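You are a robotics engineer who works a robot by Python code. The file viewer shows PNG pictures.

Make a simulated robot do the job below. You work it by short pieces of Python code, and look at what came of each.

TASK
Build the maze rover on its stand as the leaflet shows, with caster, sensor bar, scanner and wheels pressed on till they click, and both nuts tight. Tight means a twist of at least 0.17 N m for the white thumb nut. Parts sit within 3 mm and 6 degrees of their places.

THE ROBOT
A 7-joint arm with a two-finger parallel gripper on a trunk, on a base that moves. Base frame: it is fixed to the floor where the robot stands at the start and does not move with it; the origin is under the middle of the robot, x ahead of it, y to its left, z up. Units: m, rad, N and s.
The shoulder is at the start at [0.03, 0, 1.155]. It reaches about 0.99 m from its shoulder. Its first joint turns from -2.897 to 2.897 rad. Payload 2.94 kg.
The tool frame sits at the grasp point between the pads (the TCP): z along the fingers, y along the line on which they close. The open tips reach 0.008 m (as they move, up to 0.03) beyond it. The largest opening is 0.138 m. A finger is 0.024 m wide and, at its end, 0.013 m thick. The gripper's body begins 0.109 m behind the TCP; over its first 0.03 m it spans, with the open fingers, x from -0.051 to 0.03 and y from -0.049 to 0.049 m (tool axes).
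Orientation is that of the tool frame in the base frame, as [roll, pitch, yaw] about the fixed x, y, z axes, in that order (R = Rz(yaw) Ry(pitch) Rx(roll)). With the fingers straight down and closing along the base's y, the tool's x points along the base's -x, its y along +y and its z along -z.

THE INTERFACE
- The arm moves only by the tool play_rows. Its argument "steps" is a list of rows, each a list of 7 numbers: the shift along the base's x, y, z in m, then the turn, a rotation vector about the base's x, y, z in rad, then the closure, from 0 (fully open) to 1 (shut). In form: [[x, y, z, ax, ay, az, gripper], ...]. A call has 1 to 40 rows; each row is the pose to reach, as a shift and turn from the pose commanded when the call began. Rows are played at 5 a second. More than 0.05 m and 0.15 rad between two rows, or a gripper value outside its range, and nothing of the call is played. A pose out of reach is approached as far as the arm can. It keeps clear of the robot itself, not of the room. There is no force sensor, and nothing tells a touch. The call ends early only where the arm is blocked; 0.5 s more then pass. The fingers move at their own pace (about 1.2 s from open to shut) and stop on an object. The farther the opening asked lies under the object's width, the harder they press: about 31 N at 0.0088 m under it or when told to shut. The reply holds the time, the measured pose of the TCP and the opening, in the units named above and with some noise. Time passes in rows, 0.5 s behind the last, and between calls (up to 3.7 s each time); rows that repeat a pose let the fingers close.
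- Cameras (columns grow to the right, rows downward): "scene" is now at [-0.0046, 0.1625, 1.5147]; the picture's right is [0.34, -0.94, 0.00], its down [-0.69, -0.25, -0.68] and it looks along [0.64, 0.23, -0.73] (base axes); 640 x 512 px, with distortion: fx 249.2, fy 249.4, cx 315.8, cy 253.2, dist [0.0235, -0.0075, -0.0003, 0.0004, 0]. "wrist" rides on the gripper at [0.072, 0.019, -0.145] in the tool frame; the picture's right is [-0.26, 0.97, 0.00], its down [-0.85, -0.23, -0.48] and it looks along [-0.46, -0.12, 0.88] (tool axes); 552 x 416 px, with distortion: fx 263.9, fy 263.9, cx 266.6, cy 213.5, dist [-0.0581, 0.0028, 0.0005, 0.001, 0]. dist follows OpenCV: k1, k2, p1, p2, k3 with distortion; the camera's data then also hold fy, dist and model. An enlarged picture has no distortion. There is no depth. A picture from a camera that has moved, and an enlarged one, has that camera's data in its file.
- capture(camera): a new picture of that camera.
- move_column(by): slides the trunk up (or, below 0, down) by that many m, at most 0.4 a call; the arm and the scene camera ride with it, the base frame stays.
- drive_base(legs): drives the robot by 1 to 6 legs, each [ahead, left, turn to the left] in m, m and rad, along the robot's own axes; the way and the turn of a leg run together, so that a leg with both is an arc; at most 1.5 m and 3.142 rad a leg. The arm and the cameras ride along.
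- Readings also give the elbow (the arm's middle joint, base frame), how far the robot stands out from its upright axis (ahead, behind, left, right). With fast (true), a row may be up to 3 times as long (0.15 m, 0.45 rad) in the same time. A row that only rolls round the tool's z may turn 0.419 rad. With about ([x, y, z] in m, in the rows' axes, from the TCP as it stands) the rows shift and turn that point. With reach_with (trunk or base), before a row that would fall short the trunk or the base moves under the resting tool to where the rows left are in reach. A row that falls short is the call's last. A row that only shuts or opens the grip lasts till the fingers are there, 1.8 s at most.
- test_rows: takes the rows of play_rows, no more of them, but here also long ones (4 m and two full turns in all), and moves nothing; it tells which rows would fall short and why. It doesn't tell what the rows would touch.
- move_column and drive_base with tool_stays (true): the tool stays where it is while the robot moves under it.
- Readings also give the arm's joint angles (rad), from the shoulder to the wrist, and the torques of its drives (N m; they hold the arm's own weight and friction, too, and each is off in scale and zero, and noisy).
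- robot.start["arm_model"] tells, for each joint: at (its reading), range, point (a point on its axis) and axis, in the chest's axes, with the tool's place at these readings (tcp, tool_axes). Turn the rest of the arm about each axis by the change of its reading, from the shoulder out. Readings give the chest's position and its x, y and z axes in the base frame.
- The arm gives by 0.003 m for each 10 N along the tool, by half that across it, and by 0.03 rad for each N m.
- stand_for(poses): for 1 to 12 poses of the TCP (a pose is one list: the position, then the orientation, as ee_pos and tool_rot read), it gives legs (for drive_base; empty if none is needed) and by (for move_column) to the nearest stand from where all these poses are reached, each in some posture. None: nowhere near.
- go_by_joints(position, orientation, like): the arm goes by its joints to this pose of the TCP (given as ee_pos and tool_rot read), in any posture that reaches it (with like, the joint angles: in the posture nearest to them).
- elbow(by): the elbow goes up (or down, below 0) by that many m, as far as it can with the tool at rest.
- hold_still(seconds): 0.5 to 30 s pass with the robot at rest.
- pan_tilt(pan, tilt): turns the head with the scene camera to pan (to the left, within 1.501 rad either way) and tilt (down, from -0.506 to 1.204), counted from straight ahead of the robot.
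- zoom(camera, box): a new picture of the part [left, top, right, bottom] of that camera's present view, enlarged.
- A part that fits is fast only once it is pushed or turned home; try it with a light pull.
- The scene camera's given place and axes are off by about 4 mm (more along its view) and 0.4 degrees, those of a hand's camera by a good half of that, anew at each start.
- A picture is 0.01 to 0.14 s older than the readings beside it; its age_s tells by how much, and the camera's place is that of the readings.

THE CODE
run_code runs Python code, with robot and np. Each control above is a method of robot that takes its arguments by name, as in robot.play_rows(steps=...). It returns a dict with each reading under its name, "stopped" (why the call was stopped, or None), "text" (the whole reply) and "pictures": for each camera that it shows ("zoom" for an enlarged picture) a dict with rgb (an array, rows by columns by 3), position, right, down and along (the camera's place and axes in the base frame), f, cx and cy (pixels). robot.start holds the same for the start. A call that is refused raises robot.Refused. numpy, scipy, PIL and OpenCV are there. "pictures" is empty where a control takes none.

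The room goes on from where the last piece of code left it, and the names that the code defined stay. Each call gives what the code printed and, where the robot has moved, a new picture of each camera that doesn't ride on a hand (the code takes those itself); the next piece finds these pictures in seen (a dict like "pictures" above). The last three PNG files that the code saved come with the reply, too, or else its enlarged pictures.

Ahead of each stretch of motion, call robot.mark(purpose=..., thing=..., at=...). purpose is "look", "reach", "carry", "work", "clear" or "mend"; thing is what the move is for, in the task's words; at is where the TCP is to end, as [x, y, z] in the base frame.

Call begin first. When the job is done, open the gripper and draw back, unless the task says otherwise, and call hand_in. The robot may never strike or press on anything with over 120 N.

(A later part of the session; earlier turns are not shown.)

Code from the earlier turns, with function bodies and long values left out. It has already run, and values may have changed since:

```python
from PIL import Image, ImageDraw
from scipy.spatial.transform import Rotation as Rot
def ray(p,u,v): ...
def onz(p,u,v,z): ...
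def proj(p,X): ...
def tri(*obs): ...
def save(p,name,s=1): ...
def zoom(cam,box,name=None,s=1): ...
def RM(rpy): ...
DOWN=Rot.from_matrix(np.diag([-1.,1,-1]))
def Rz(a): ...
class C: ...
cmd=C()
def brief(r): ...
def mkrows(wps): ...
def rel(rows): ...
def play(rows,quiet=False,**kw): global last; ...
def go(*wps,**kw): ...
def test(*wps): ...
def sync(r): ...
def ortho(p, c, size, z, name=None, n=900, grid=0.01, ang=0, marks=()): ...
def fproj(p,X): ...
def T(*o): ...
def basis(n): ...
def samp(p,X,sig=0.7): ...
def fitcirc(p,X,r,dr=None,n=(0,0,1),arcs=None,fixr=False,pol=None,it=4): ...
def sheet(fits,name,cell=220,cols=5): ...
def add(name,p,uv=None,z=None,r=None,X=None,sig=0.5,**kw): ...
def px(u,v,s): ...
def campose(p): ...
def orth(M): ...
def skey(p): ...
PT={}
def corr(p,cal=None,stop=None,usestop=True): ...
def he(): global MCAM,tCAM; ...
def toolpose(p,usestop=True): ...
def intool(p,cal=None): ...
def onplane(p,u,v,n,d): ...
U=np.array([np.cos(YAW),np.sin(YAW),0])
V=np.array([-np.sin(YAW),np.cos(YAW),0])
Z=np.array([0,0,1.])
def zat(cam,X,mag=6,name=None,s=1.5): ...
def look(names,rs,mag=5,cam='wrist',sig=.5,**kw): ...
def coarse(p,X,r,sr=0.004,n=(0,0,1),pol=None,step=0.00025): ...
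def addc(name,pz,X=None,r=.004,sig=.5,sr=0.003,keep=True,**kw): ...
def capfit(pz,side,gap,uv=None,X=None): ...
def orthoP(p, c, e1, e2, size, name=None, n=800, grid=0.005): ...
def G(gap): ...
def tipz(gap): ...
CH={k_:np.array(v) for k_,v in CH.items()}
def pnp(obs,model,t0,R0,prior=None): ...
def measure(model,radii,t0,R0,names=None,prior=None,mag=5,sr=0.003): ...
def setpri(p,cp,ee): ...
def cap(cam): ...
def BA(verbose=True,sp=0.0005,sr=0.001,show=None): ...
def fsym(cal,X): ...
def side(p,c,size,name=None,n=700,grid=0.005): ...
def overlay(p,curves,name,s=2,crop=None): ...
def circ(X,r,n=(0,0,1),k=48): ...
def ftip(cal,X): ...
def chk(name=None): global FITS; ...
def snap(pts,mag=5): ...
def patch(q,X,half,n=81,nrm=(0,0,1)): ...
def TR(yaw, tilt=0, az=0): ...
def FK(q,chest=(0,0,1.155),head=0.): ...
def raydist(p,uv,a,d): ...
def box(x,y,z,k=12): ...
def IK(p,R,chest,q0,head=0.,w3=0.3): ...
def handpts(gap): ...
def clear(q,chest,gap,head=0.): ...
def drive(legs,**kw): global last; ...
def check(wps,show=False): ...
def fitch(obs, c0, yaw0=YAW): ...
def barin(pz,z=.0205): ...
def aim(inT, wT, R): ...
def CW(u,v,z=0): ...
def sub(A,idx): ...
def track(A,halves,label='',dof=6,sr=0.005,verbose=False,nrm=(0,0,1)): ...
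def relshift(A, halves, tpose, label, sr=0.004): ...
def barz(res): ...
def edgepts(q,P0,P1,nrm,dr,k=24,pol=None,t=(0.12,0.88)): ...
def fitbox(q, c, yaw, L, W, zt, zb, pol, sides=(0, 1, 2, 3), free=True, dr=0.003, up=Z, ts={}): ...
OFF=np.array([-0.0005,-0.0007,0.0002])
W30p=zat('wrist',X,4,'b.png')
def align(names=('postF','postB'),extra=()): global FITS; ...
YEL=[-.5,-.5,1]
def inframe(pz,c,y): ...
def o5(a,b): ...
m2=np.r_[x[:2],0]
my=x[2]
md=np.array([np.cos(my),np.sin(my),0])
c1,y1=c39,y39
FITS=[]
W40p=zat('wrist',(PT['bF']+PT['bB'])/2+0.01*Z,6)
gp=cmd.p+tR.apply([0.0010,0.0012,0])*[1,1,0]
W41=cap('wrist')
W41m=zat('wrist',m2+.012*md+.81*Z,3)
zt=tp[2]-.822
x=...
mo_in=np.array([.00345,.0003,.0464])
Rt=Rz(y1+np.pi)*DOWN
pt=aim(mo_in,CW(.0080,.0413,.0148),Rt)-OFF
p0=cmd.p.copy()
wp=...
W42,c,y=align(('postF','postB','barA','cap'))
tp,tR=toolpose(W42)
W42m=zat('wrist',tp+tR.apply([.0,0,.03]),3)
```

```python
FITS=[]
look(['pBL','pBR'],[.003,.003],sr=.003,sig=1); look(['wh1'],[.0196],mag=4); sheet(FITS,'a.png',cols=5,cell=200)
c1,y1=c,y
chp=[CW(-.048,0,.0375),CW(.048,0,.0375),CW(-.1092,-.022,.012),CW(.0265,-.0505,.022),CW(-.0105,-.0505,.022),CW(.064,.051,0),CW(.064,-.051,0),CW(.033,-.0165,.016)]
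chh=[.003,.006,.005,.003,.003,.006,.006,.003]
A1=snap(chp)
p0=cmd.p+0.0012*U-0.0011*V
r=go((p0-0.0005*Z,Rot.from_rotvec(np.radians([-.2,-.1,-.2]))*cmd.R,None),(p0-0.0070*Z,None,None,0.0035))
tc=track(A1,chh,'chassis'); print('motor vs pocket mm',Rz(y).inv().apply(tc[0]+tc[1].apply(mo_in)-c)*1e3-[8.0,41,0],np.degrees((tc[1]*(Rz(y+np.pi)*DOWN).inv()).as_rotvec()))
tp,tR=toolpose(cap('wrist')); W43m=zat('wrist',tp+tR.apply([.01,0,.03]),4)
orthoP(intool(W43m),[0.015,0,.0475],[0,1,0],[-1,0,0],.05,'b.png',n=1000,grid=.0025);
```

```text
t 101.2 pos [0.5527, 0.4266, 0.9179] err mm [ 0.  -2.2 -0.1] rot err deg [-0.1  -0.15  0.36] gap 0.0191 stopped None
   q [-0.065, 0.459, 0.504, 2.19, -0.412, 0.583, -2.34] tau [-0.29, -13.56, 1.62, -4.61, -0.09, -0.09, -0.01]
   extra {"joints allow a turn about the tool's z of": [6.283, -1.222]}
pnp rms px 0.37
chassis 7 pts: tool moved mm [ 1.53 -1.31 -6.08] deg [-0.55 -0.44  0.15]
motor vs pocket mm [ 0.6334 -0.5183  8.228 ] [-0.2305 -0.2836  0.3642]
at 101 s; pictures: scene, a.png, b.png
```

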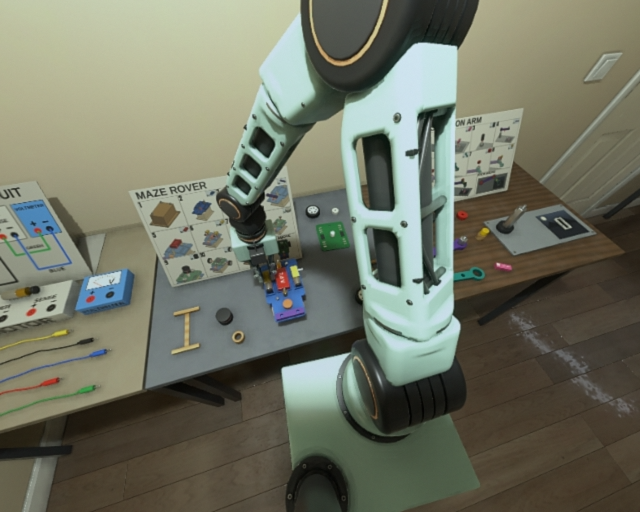

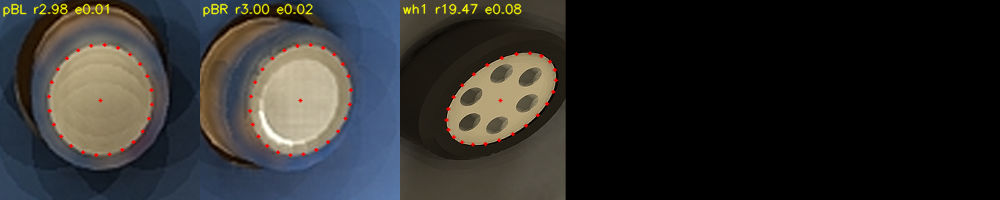

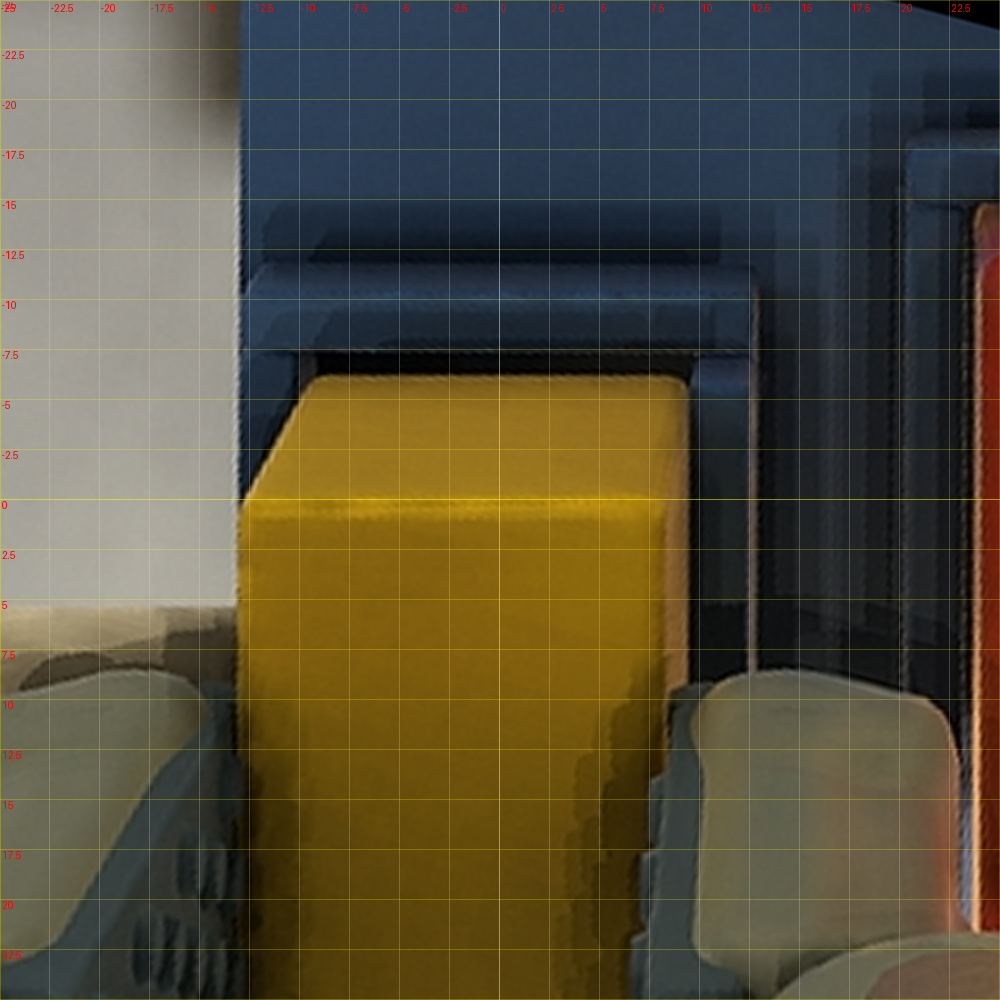

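```python
p0=p0-0.0006*U+0.0004*V
r=go((p0-0.0075*Z,None,None),(p0-0.0118*Z,None,None,0.0025))
tc=track(A1,chh,'chassis'); e=Rz(y).inv().apply(tc[0]+tc[1].apply(mo_in)-c)*1e3-[8.0,41,0]; print('motor vs pocket mm',e)
if e[2]<4.6:
    r=go((p0-(0.0118+e[2]*1e-3)*Z,None,None,0.002))
    tc=track(A1,chh,'chassis'); e=Rz(y).inv().apply(tc[0]+tc[1].apply(mo_in)-c)*1e3-[8.0,41,0]; print('motor vs pocket mm',e)
tp,tR=toolpose(cap('wrist')); W43m=zat('wrist',tp+tR.apply([.0,0,.03]),3)
orthoP(intool(W43m),[0,0,zt],[0,1,0],[-1,0,0],.1,'b.png',n=1000);
```

```text
t 102.1 pos [0.5513, 0.4274, 0.9147] err mm [-0.7 -1.8  1.5] rot err deg [-0.13  0.19  0.19] gap 0.0191 stopped None
   q [-0.072, 0.468, 0.501, 2.189, -0.417, 0.578, -2.334] tau [-0.28, -11.28, 1.45, -4.52, 0.0, 0.0, -0.12]
   extra {"joints allow a turn about the tool's z of": [6.283, -1.222]}
pnp rms px 0.56
chassis 7 pts: tool moved mm [ 0.64 -0.85 -9.4 ] deg [-0.56 -0.28  0.11]
motor vs pocket mm [-0.3611  0.0008  4.8933]
at 102 s; pictures: scene, b.png
```

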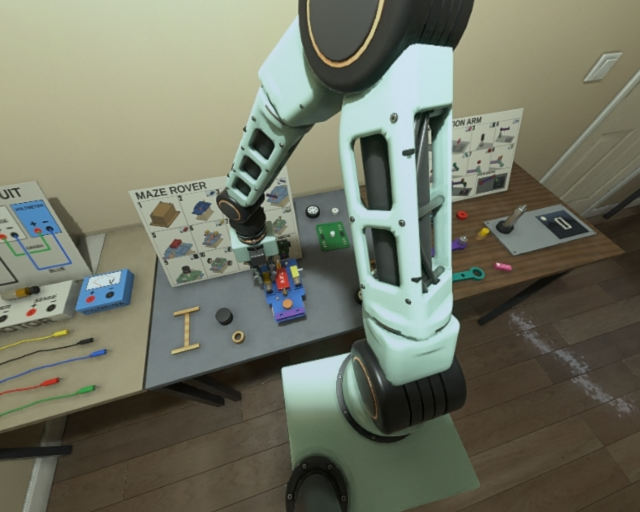

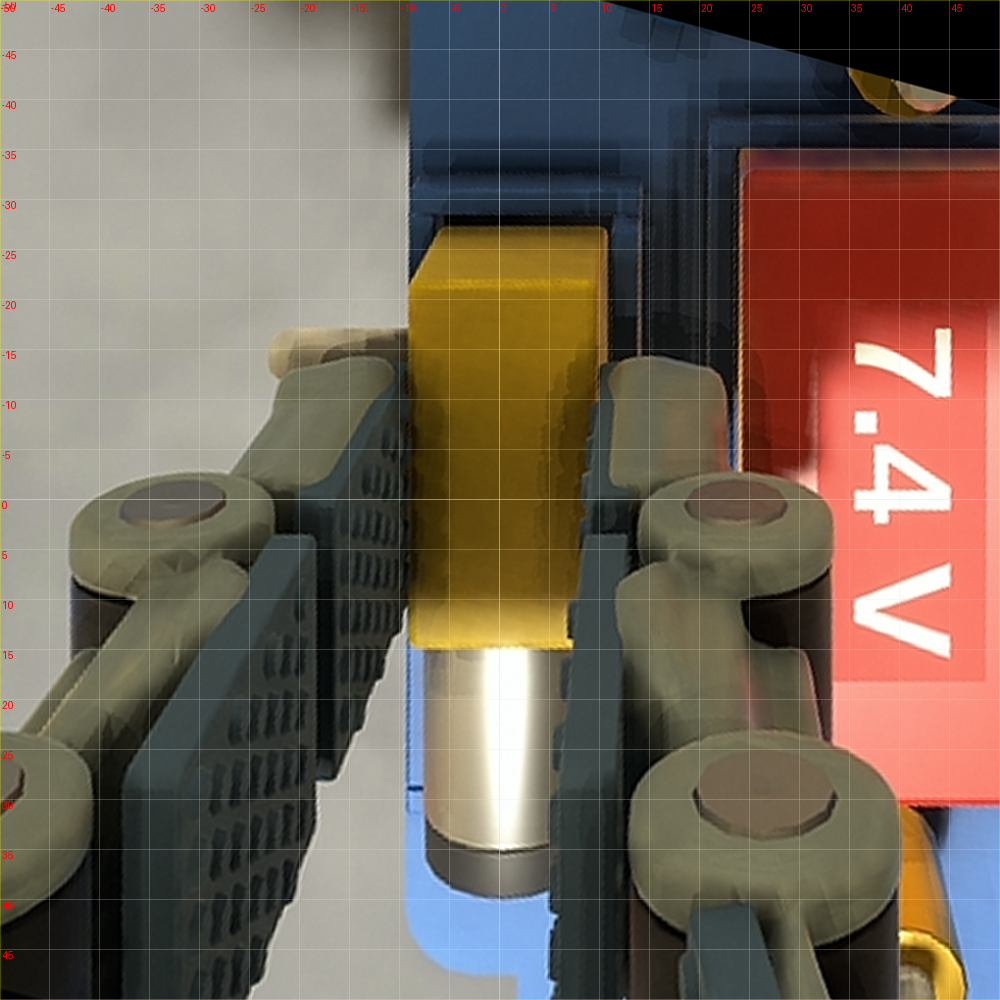

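```python
p1=p0+0.0011*U
r=go((p0-0.0103*Z+0.0004*U,None,None),(p1-0.0103*Z,None,None),(p1-0.0132*Z,None,None,0.0015))
tc=track(A1,chh,'chassis'); e=Rz(y).inv().apply(tc[0]+tc[1].apply(mo_in)-c)*1e3-[8.0,41,0]; print('motor vs pocket mm',e)
if e[2]<3.8:
    r=go((p1-(0.0132+e[2]*1e-3)*Z-0.0002*U,None,None,0.002))
    tc=track(A1,chh,'chassis'); e=Rz(y).inv().apply(tc[0]+tc[1].apply(mo_in)-c)*1e3-[8.0,41,0]; print('motor vs pocket mm',e)
tp,tR=toolpose(cap('wrist')); W43m=zat('wrist',tp+tR.apply([.0,0,.03]),3)
orthoP(intool(W43m),[0,0,zt],[0,1,0],[-1,0,0],.1,'b.png',n=1000);
```

```text
t 103.2 pos [0.5534, 0.4277, 0.9114] err mm [ 0.3 -1.5 -0.4] rot err deg [ 0.01 -0.14  0.19] gap 0.0191 stopped None
   q [-0.075, 0.475, 0.494, 2.19, -0.426, 0.567, -2.328] tau [-0.73, -13.68, 1.63, -5.02, -0.12, -0.14, 0.06]
   extra {"joints allow a turn about the tool's z of": [6.283, -1.222]}
pnp rms px 0.69
chassis 7 pts: tool moved mm [  1.86  -1.08 -12.24] deg [-0.44 -0.47  0.09]
motor vs pocket mm [ 1.0072 -0.2306  2.0716]
t 103.9 pos [0.5528, 0.429, 0.9097] err mm [-0.1 -0.2 -0. ] rot err deg [-0.1  -0.15  0.19] gap 0.0191 stopped None
   q [-0.077, 0.478, 0.492, 2.19, -0.429, 0.564, -2.325] tau [-0.9, -13.15, 1.41, -4.79, -0.19, -0.21, 0.02]
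   extra {"joints allow a turn about the tool's z of": [6.283, -1.222]}
pnp rms px 0.75
chassis 7 pts: tool moved mm [  1.91  -1.14 -13.79] deg [-0.48 -0.45  0.1 ]
motor vs pocket mm [ 1.0348 -0.3254  0.5111]
at 104 s; pictures: scene, b.png
```

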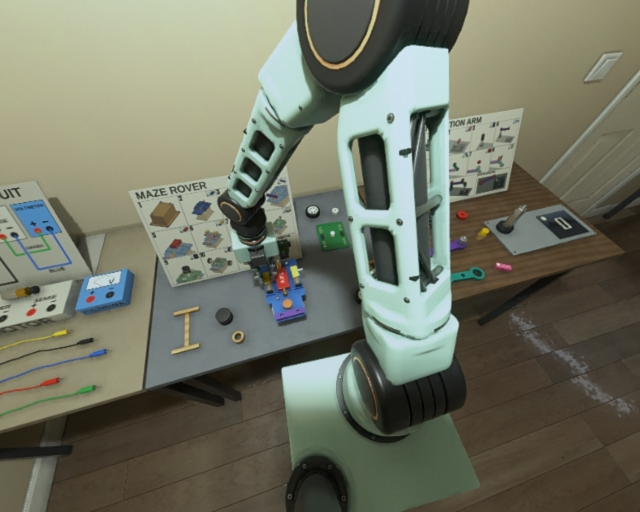

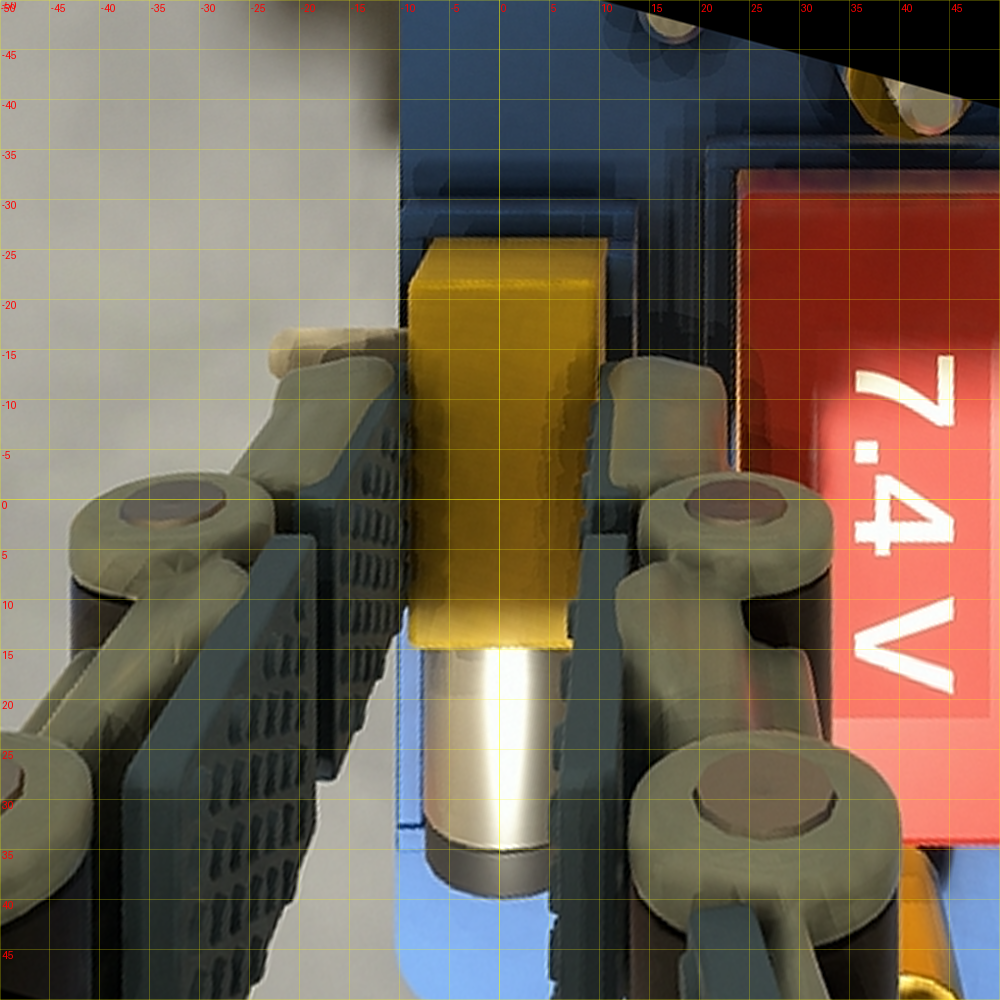

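```python
robot.mark(purpose='clear',thing='left motor',at=list(cmd.p+0.05*Z))
p0=cmd.p.copy()
r=go((None,None,G(0.025)),(p0+0.018*Z,None,G(0.028),0.018),(p0+0.042*Z-0.01*V,TR(176),G(0.03),0.03),(p0+0.05*Z-0.095*V+0.05*U,TR(145),G(0.034)))
W44=cap('wrist'); save(W44,'w.png',2)
W44r=zat('wrist',CW(0,0,.012),2.4,'a.png',2)
bm=(PT['bF']+PT['bB'])/2
ims=[]
for pz in (W30p,W40p):
    ims.append(overlay(pz,[circ(bm,.0075),circ(bm+.016*Z,.0065)],None,s=1.2))
Image.fromarray(np.hstack(ims)).save('b.png')
```

```text
t 106.1 pos [0.6096, 0.3362, 0.9603] err mm [-0.2 -2.   0.6] rot err deg [0.27 0.17 0.15] gap 0.0344 stopped None
   q [0.126, 0.384, 0.41, 2.1, -0.223, 0.7, -2.175] tau [-0.62, -13.73, 1.03, -5.48, -0.12, -0.03, 0.05]
   extra {"joints allow a turn about the tool's z of": [6.283, -1.571]}
at 106 s; pictures: scene, w.png, a.png, b.png
```

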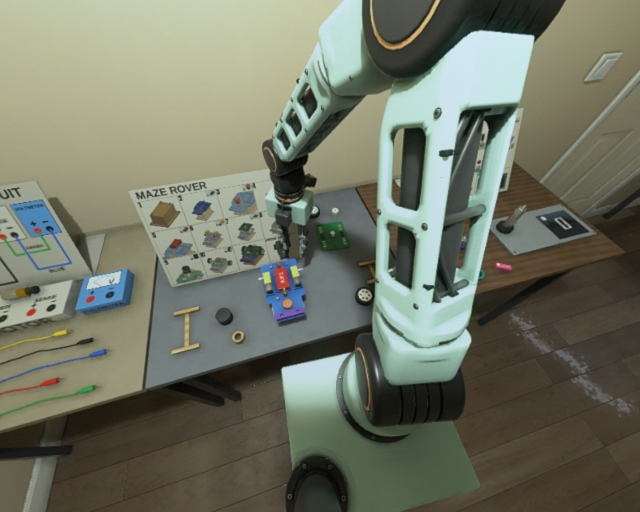

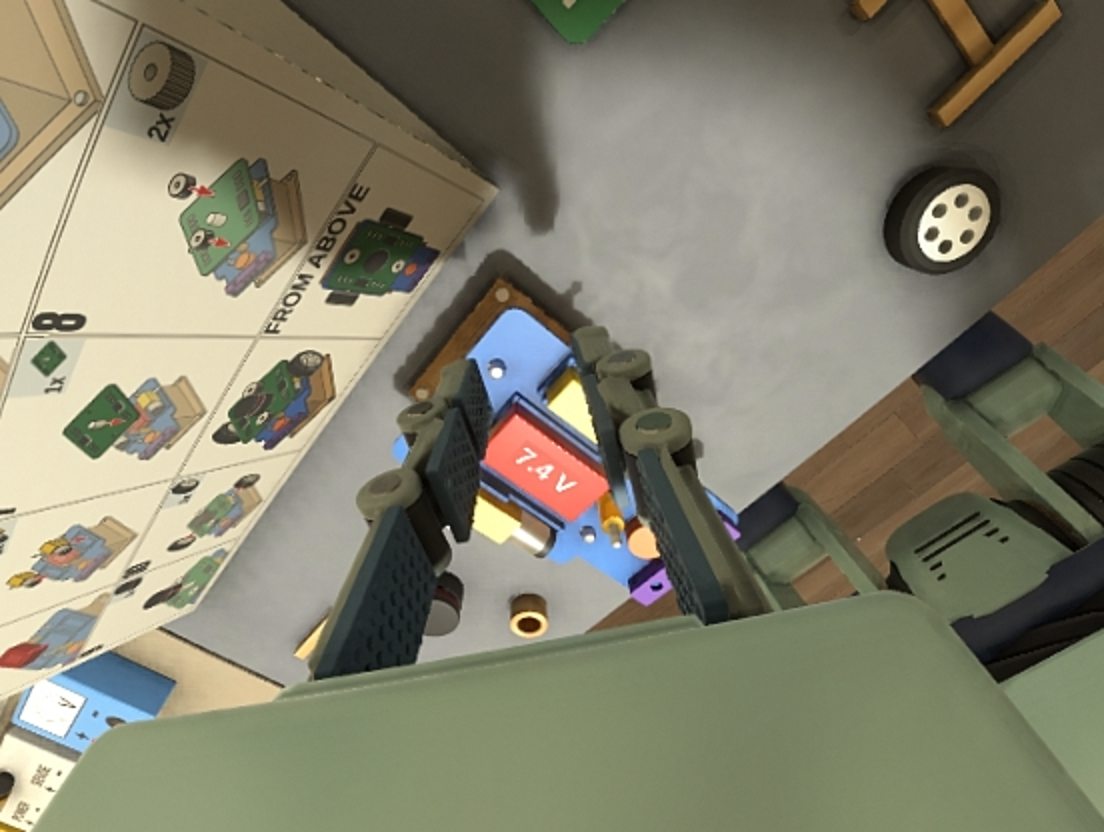

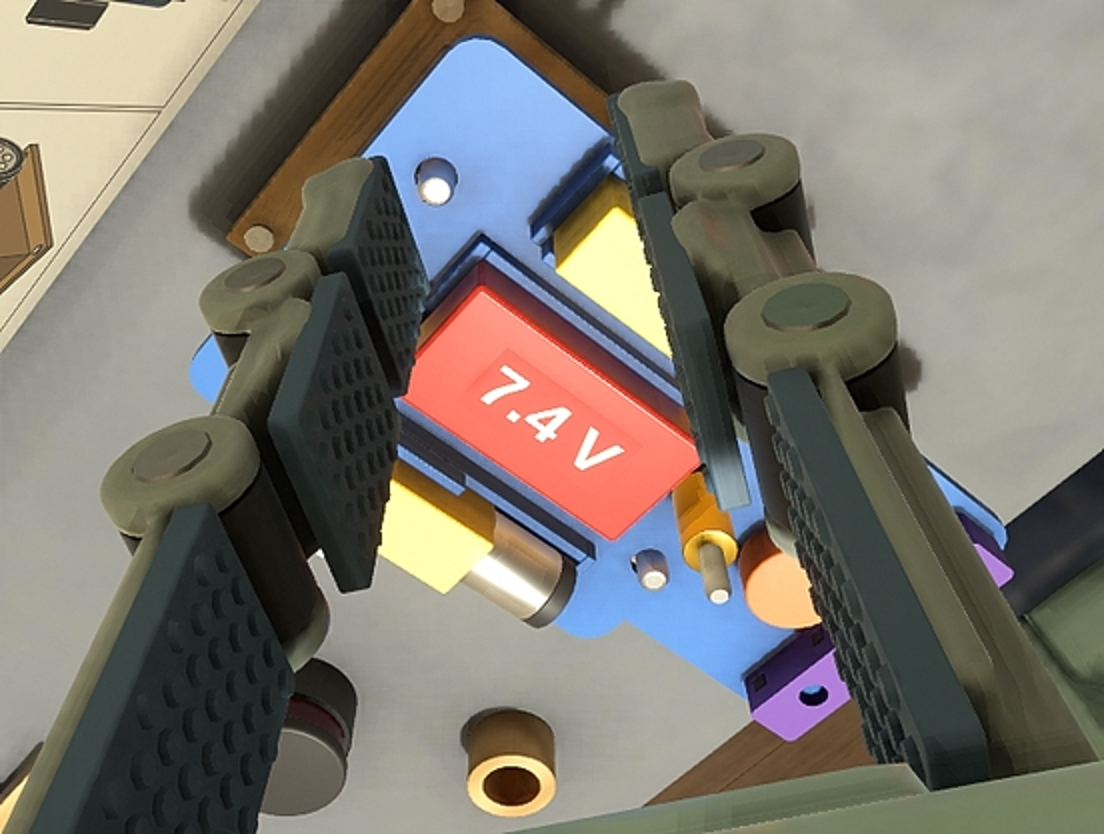

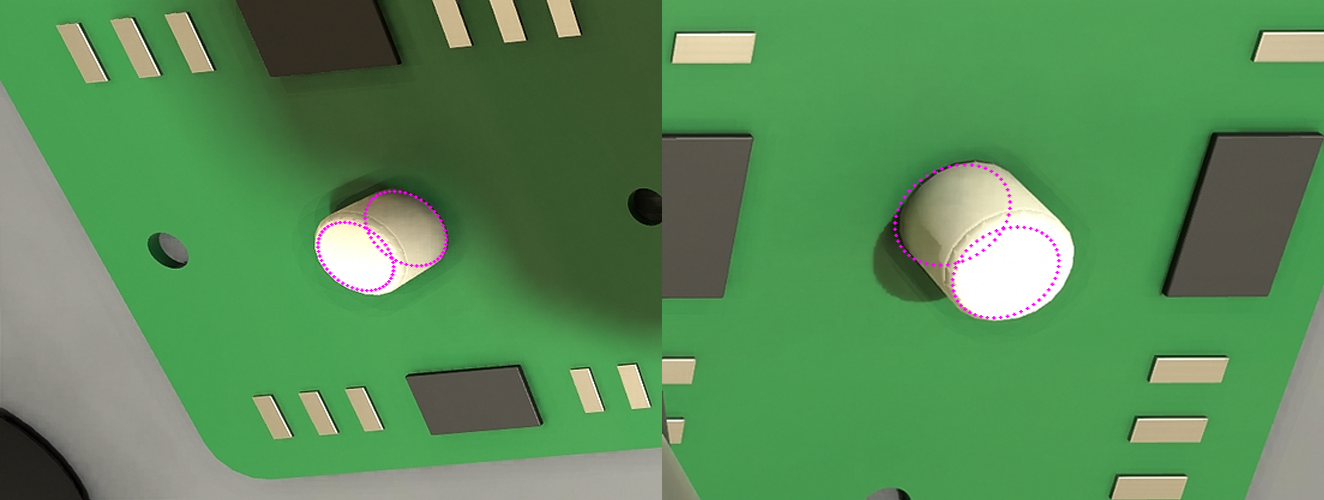

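```python
FITS=[]
look(['pBR','pF','sBL'],[.003,.003,.0037],sr=.003,sig=1); look(['wh1'],[.0196],mag=4)
for cam in ('wrist','scene'):
    X=CW(*CH['postF']); addc('g_postF',zat(cam,X,6),X,r=.002,sr=.003,dr=.0004)
    X=CW(-.048,0,.024); f=addc('g_shF',zat(cam,X,6),X,r=.0065,sr=.003,dr=.0008)
X=CW(*CH['barB']); addc('g_barB',zat('wrist',X,6),X,r=.00377,sr=.003); addc('g_barB',zat('scene',X,6),X,r=.00377,sr=.003)
sheet(FITS,'a.png',cols=5,cell=200)
BA(False,show=['bF','bB','nut1','nut2','wh1','wh2','g_postF','g_shF','g_barB'])
S44=zat('scene',CW(0,0,.012),9,'b.png',2)
```

```text
rms/sig 0.37 bad [('pBR', 'wrist', 7, array([-2.3,  0.3]))]
scene mm [-3.16 -1.9  -1.46] deg [-0.155  0.308 -0.115] sd [0.96 1.09 1.09] [0.072 0.069 0.06 ]
wrist mm [ 0.84  0.91 -5.58] deg [-0.18   0.171  0.062] sd [0.18 0.38 0.79] [0.05  0.036 0.041]
   bB [0.7838 0.1854 0.8024] [0.4  0.3  0.98]
   bF [0.6878 0.1863 0.8026] [0.33 0.29 0.98]
   g_barB [0.4395 0.4013 0.8756] [0.88 0.52 1.25]
   g_postF [0.5019 0.3835 0.9012] [0.78 0.53 1.29]
   g_shF [0.5019 0.3836 0.8861] [0.77 0.52 1.34]
   nut1 [0.85   0.1467 0.8115] [1.22 0.46 1.5 ]
   nut2 [0.886  0.4005 0.8115] [0.34 0.33 1.02]
   wh1 [0.4761 0.1492 0.8208] [0.31 0.31 0.88]
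   wh2 [0.8596 0.2344 0.8211] [0.44 0.34 1.08]
at 106 s; pictures: a.png, b.png
```

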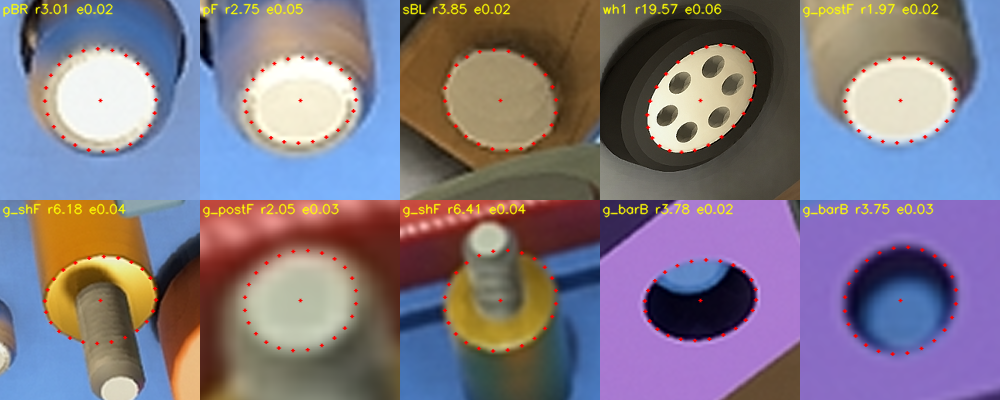

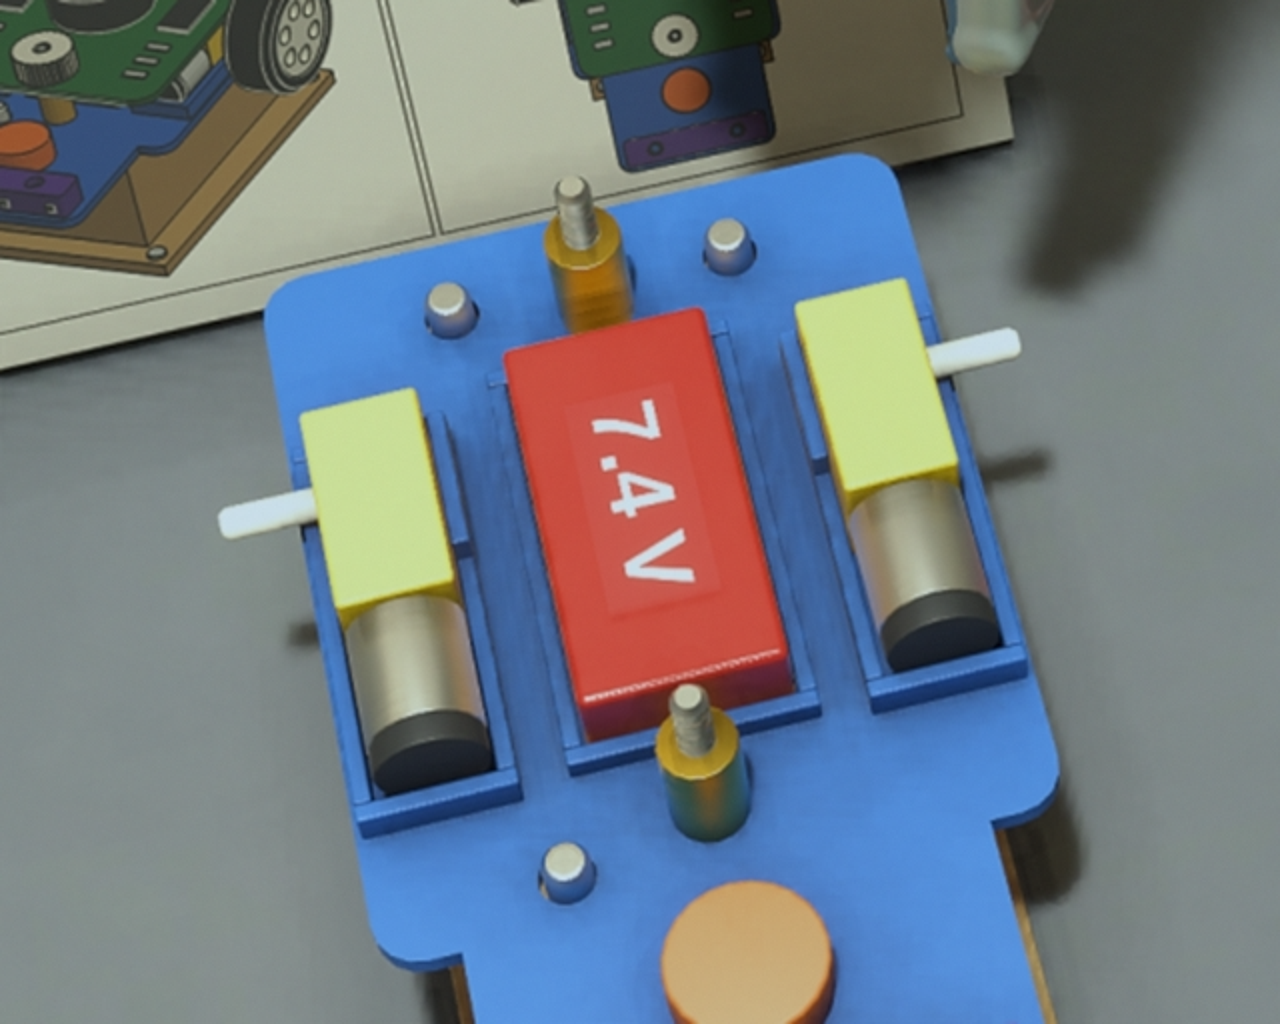

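```python
bm=(PT['bF']+PT['bB'])/2; d=PT['bB']-PT['bF']; byaw=np.arctan2(d[1],d[0]); print(np.degrees(byaw))
Rb=Rz(byaw+np.pi/2)*DOWN
OFF=np.array([-0.0004,-0.0011,0.0002])
gp=np.r_[bm[:2],0.8050+tipz(.015)]-OFF
robot.mark(purpose='reach',thing='board',at=list(gp))
wp=[([.68,.235,.935],TR(108),G(.034)),(gp+0.05*Z+0.005*V-0.005*U,TR(88),None),(gp+0.022*Z,Rb,G(.032),.028)]
check(wp)
r=go(*wp)
W45=cap('wrist'); save(W45,'w.png',2); FITS=[]
look(['bF','bB'],[.00365,.00365],sr=.003); look(['nut1'],[.0032],sr=.003); look(['wh2'],[.0197],mag=4)
sheet(FITS,'a.png',cols=5,cell=200)
tp,tR=toolpose(W45); pm=(FITS[0][1]['X']+FITS[1][1]['X'])/2; print('peg in tool',tR.inv().apply(pm-tp)*1e3)
W45n=zat('wrist',PT['nut1'],6,'b.png')
```

```text
-0.5341564992911899
{'hand_leaf': 0.044, 'fore_leaf': 0.128, 'wrist_leaf': 0.098, 'wall': 0.194, 'low': 0.826, '-ik': -0.0} q end [ 0.11  0.8  -0.    1.68  0.    0.66 -1.67] q4 range [1.68 2.07]
every row is in reach
t 108.7 pos [0.7361, 0.1875, 0.8554] err mm [-0.1  0.5 -0.3] rot err deg [ 0.35  0.26 -0.05] gap 0.0317 stopped None
   q [0.176, 0.803, 0.094, 1.677, -0.101, 0.672, -1.592] tau [-1.04, -20.51, 0.41, -5.56, -0.08, -0.03, 0.01]
   extra {"joints allow a turn about the tool's z of": [5.411, -2.094]}
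peg in tool [ 2.1591 -0.1554 53.2982]
at 109 s; pictures: scene, w.png, a.png, b.png
```

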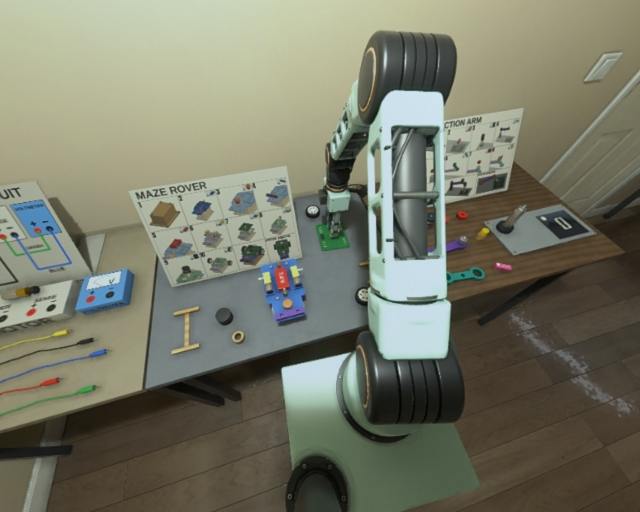

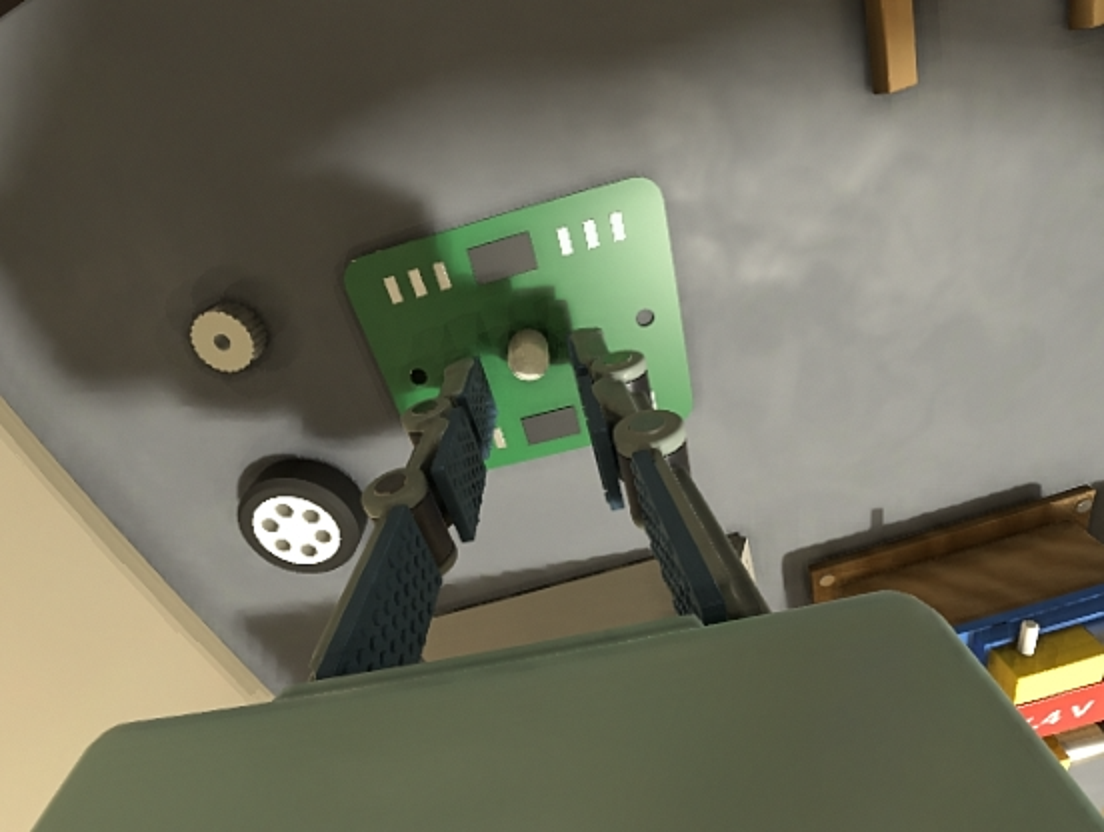

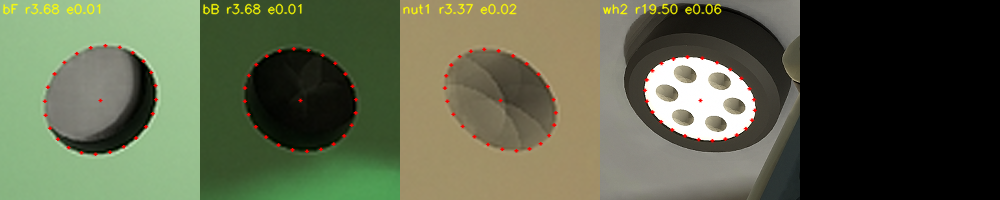

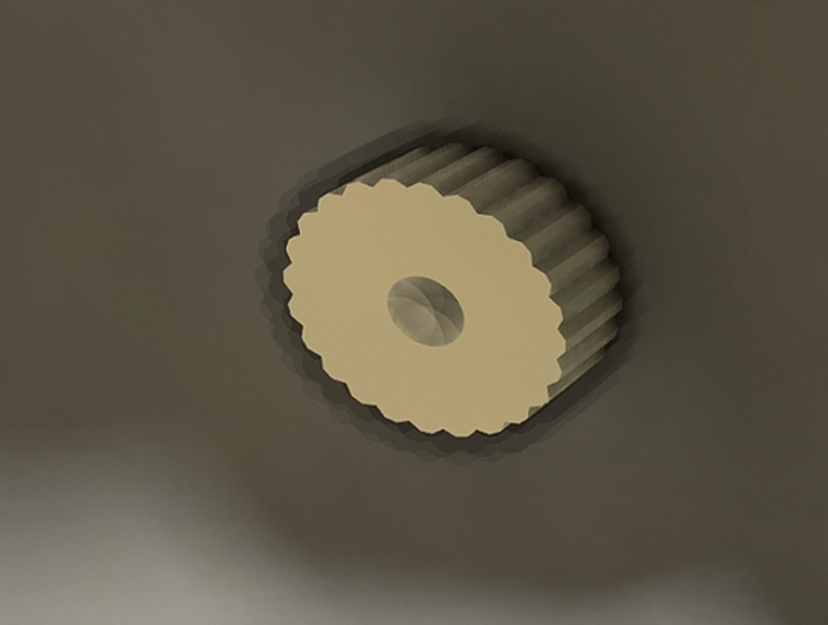

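```python
gp=gp+tR.apply([0.0018,0,0])*[1,1,0]
r=go((gp,None,G(.028),.012),(None,None,G(.004)),(None,None,None))
def boardin(z=.0312):
    W=cap('wrist'); tp,tR=toolpose(W); out=[]
    for s in (1,-1):
        X=np.array([0,s*.048,z]); pz=zat('wrist',tp+tR.apply(X),6); q=intool(pz)
        f=fitcirc(q,coarse(q,X,.00365,.003),.00365,dr=.0006); out.append(f['X']); FITS.append(('hole',f))
    print('board holes in tool',np.round(out[0]*1e3,2),np.round(out[1]*1e3,2),'span',round(np.linalg.norm(out[0]-out[1])*1e3,2)); return out
hF_,hB_=boardin(toolpose(cap('wrist'))[0][2]-.8028)
if abs(r['finger_gap']-.015)<.002:
    bz=hF_[2]; bd_in=(hF_+hB_)/2; dy=np.arctan2(-(hF_-hB_)[0],(hF_-hB_)[1])
    Rt=Rz(y1+np.pi/2)*DOWN*Rz(-dy)
    pt=aim(bd_in,CW(0,0,.0375+.003+.003),Rt)-OFF
    robot.mark(purpose='carry',thing='board',at=list(pt-0.018*Z))
    p0=cmd.p.copy()
    r=go((p0+0.025*Z,None,None,0.025),(p0+0.08*Z-0.03*U+0.01*V,None,None),([.62,.245,.955],Rt,None),(pt+0.02*Z-0.04*V+0.01*U,None,None),(pt+0.01*Z-0.003*V,None,None,0.025),(pt,None,None,.01))
    W46=cap('wrist'); save(W46,'w.png',2); FITS=[]
    hF_,hB_=boardin(bz)
    sheet(FITS,'a.png',cols=2,cell=400)
```

```text
t 110.4 pos [0.7368, 0.1848, 0.8333] err mm [ 0.6 -0.4 -0.4] rot err deg [ 0.23 -0.21 -0.17] gap 0.0158 stopped None
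   q [0.18, 0.845, 0.089, 1.677, -0.11, 0.621, -1.59] tau [-0.47, -20.32, 0.44, -5.72, -0.03, 0.03, 0.0]
   extra {"joints allow a turn about the tool's z of": [5.411, -2.094]}
board holes in tool [-0.72 48.09 31.01] [ -0.75 -47.73  31.01] span 95.82
t 113.5 pos [0.5501, 0.3862, 0.9393] err mm [-0.6 -0.7  1. ] rot err deg [ 0.12 -0.08  0.01] gap 0.0158 stopped None
   q [-0.206, 0.326, 0.216, 2.25, -0.122, 0.572, -1.127] tau [-0.85, -12.1, 0.24, -5.11, -0.01, -0.11, 0.01]
   extra {"joints allow a turn about the tool's z of": [5.236, -2.793]}
board holes in tool [-0.71 48.11 31.01] [ -0.75 -47.75  31.01] span 95.85
at 113 s; pictures: scene, w.png, a.png
```

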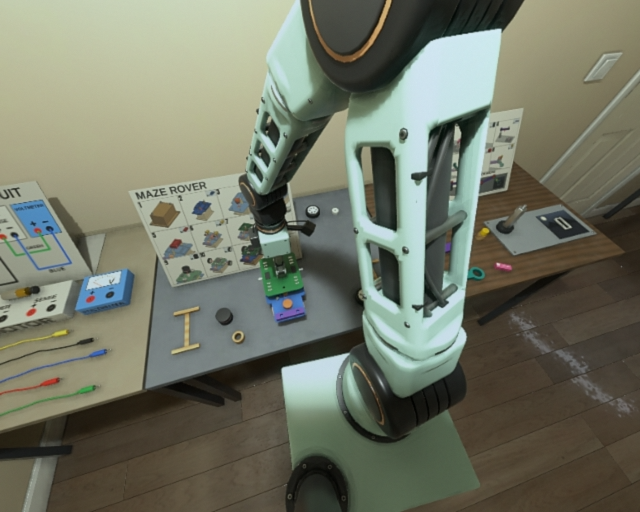

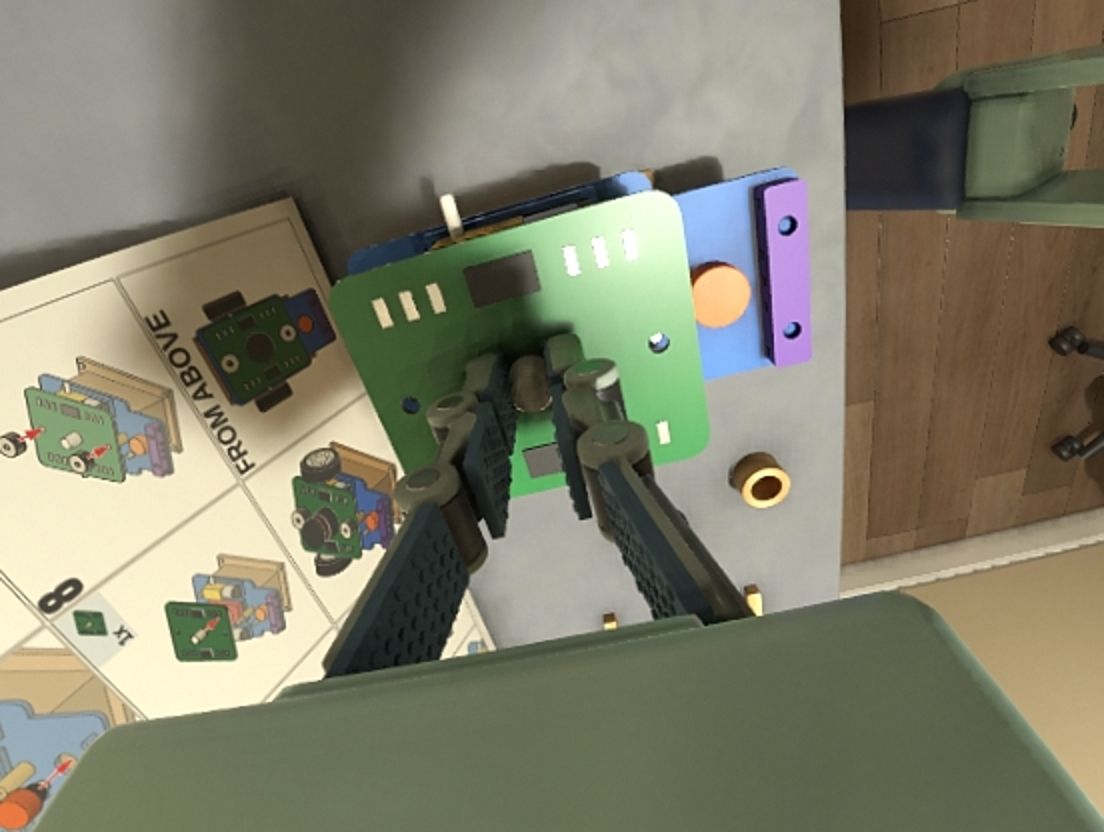

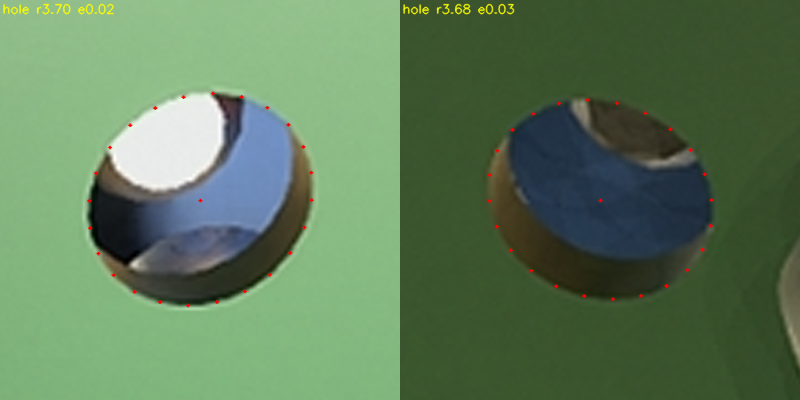

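```python
W46,c,y=align(('barA','barB')); tp,tR=toolpose(W46)
res={}
for n,h,arc,pol in (('postF',hF_,[(20,200)],[-1,-1,-1]),('postB',hB_,[(30,130)],[1,1,1])):
    X=c+Rz(y).apply(CH[n]); f=addc(n,zat('wrist',X,8),X,r=.002,sr=0,dr=.0007,arcs=arc,fixr=True,pol=pol,keep=False)
    hw=tp+tR.apply(h); print(n,'direct',np.round(Rz(y).inv().apply(hw-f['X'])*1e3,2),'via bar',np.round(Rz(y).inv().apply(hw-X)*1e3,2))
sheet(FITS,'a.png',cols=4,cell=280)
```

```text
res [-0.1 -0.4  0.1  0.5]
postF direct [ 0.25 -0.11  6.66] via bar [-0.03 -0.12  6.66]
postB direct [0.31 0.17 6.58] via bar [-0.18  0.05  6.58]
at 113 s; pictures: a.png
```

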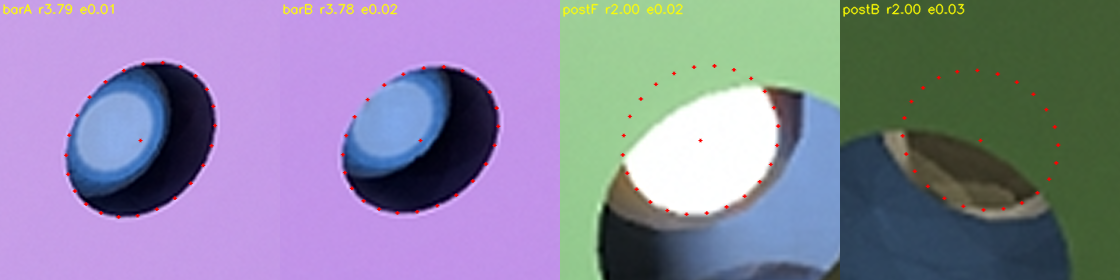

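```python
c1,y1=c,y
chp=[CW(-.1092,-.022,.012),CW(-.1092,.022,.012),CW(-.1012,-.038,.012),CW(-.1172,.038,.012),CW(.0158,-.064,.012),CW(-.062,-.052,0)]
chh=[.005,.005,.003,.003,.004,.004]
A1=snap(chp)
p0=cmd.p-0.0002*U
r=go((p0-0.008*Z,None,None,0.004))
tc=track(A1,chh,'chassis'); e=Rz(y).inv().apply(tc[0]+tc[1].apply(bd_in)-c)*1e3-[0,0,25.5]; print('board vs seat mm',e)
if e[2]<12:
    r=go((cmd.p-(e[2]*1e-3+0.0002)*Z,None,None,0.004))
    tc=track(A1,chh,'chassis'); e=Rz(y).inv().apply(tc[0]+tc[1].apply(bd_in)-c)*1e3-[0,0,25.5]; print('board vs seat mm',e)
save(cap('wrist'),'w.png',2)
```

```text
t 114.4 pos [0.5501, 0.3853, 0.9299] err mm [-0.4 -1.6 -0.4] rot err deg [ 0.12 -0.03  0.01] gap 0.0158 stopped None
   q [-0.211, 0.351, 0.211, 2.253, -0.131, 0.548, -1.119] tau [-0.57, -13.18, 0.36, -4.86, -0.12, -0.04, -0.01]
   extra {"joints allow a turn about the tool's z of": [5.236, -2.793]}
pnp rms px 0.43
chassis 6 pts: tool moved mm [-0.23  0.08 -8.66] deg [ 0.08 -0.2  -0.04]
board vs seat mm [-0.2137  0.105   9.9629]
t 115.4 pos [0.5507, 0.3863, 0.9207] err mm [ 0.2 -0.6  0.5] rot err deg [ 0.12 -0.03  0.01] gap 0.0158 stopped None
   q [-0.218, 0.375, 0.204, 2.257, -0.143, 0.52, -1.108] tau [-0.58, -12.87, 0.11, -4.59, -0.14, -0.08, 0.07]
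   extra {"joints allow a turn about the tool's z of": [5.236, -2.793]}
pnp rms px 0.77
chassis 6 pts: tool moved mm [ -0.16   0.03 -17.81] deg [ 0.22 -0.43 -0.06]
board vs seat mm [-0.0236  0.1167  0.8078]
at 115 s; pictures: scene, w.png
```

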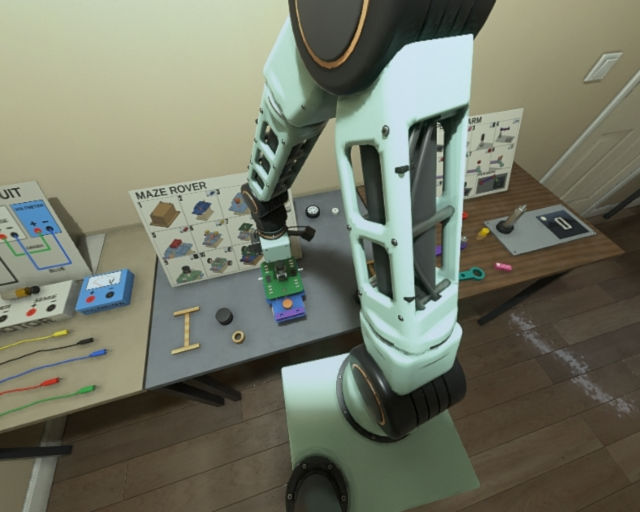

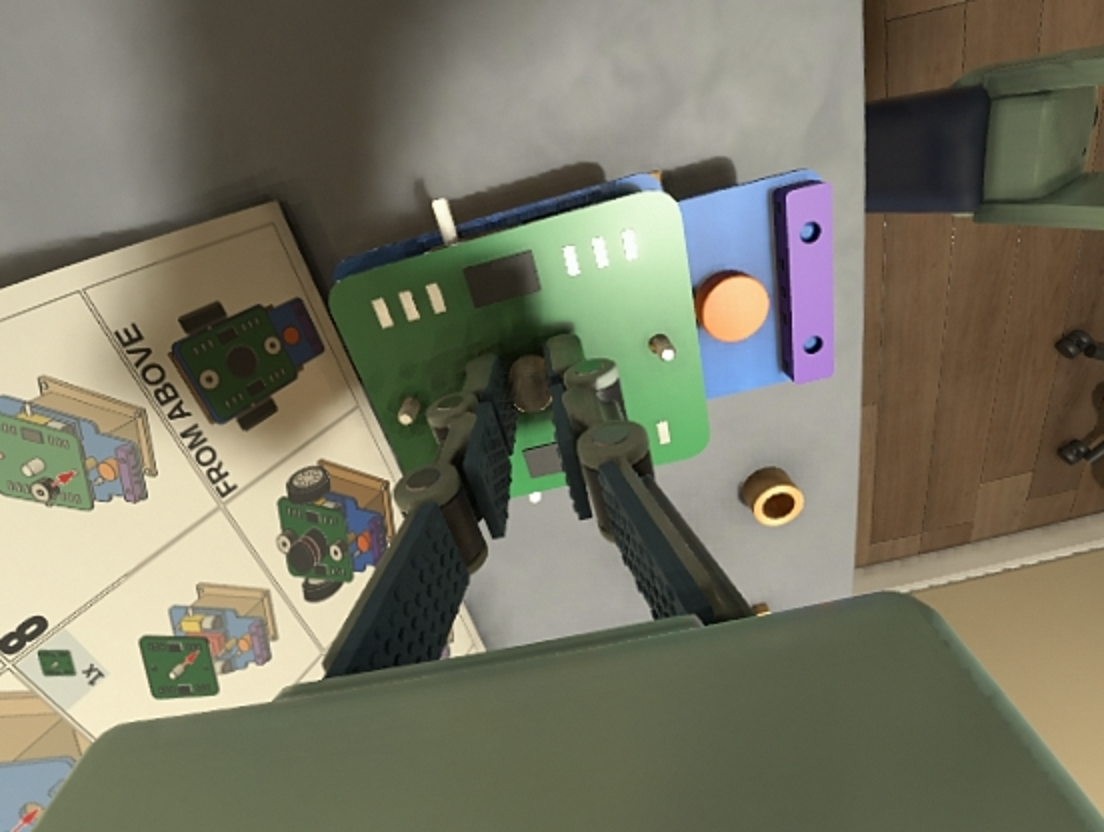

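```python
robot.mark(purpose='clear',thing='board',at=list(cmd.p+0.04*Z))
p0=cmd.p-0.0004*Z
r=go((p0,None,None),(None,None,G(0.026)),(p0+0.022*Z,None,G(0.032),0.022),(p0+0.035*Z-0.03*V+0.025*U,TR(94),G(0.04),0.04))
W47=cap('wrist'); save(W47,'w.png',2); FITS=[]
for n,key,X,rr in (('h_postF','postF',None,.002),('h_postB','postB',None,.002),('h_barA','barA',None,.00377),('h_barB','barB',None,.00377)):
    X=CW(*CH[key]); addc(n,zat('wrist',X,6),X,r=rr,sr=.003,dr=.0004)
sheet(FITS,'a.png',cols=4,cell=250)
W47b=zat('wrist',CW(0,0,.025),2.2,'b.png',2)
```

```text
t 117.1 pos [0.5776, 0.3565, 0.9534] err mm [-0.  -2.3 -1.4] rot err deg [-0.05  0.32  0.27] gap 0.04 stopped None
   q [-0.103, 0.326, 0.229, 2.183, -0.119, 0.648, -1.304] tau [-0.6, -12.17, -0.01, -5.43, -0.1, -0.04, 0.03]
   extra {"joints allow a turn about the tool's z of": [5.411, -2.618]}
at 117 s; pictures: scene, w.png, a.png, b.png
```

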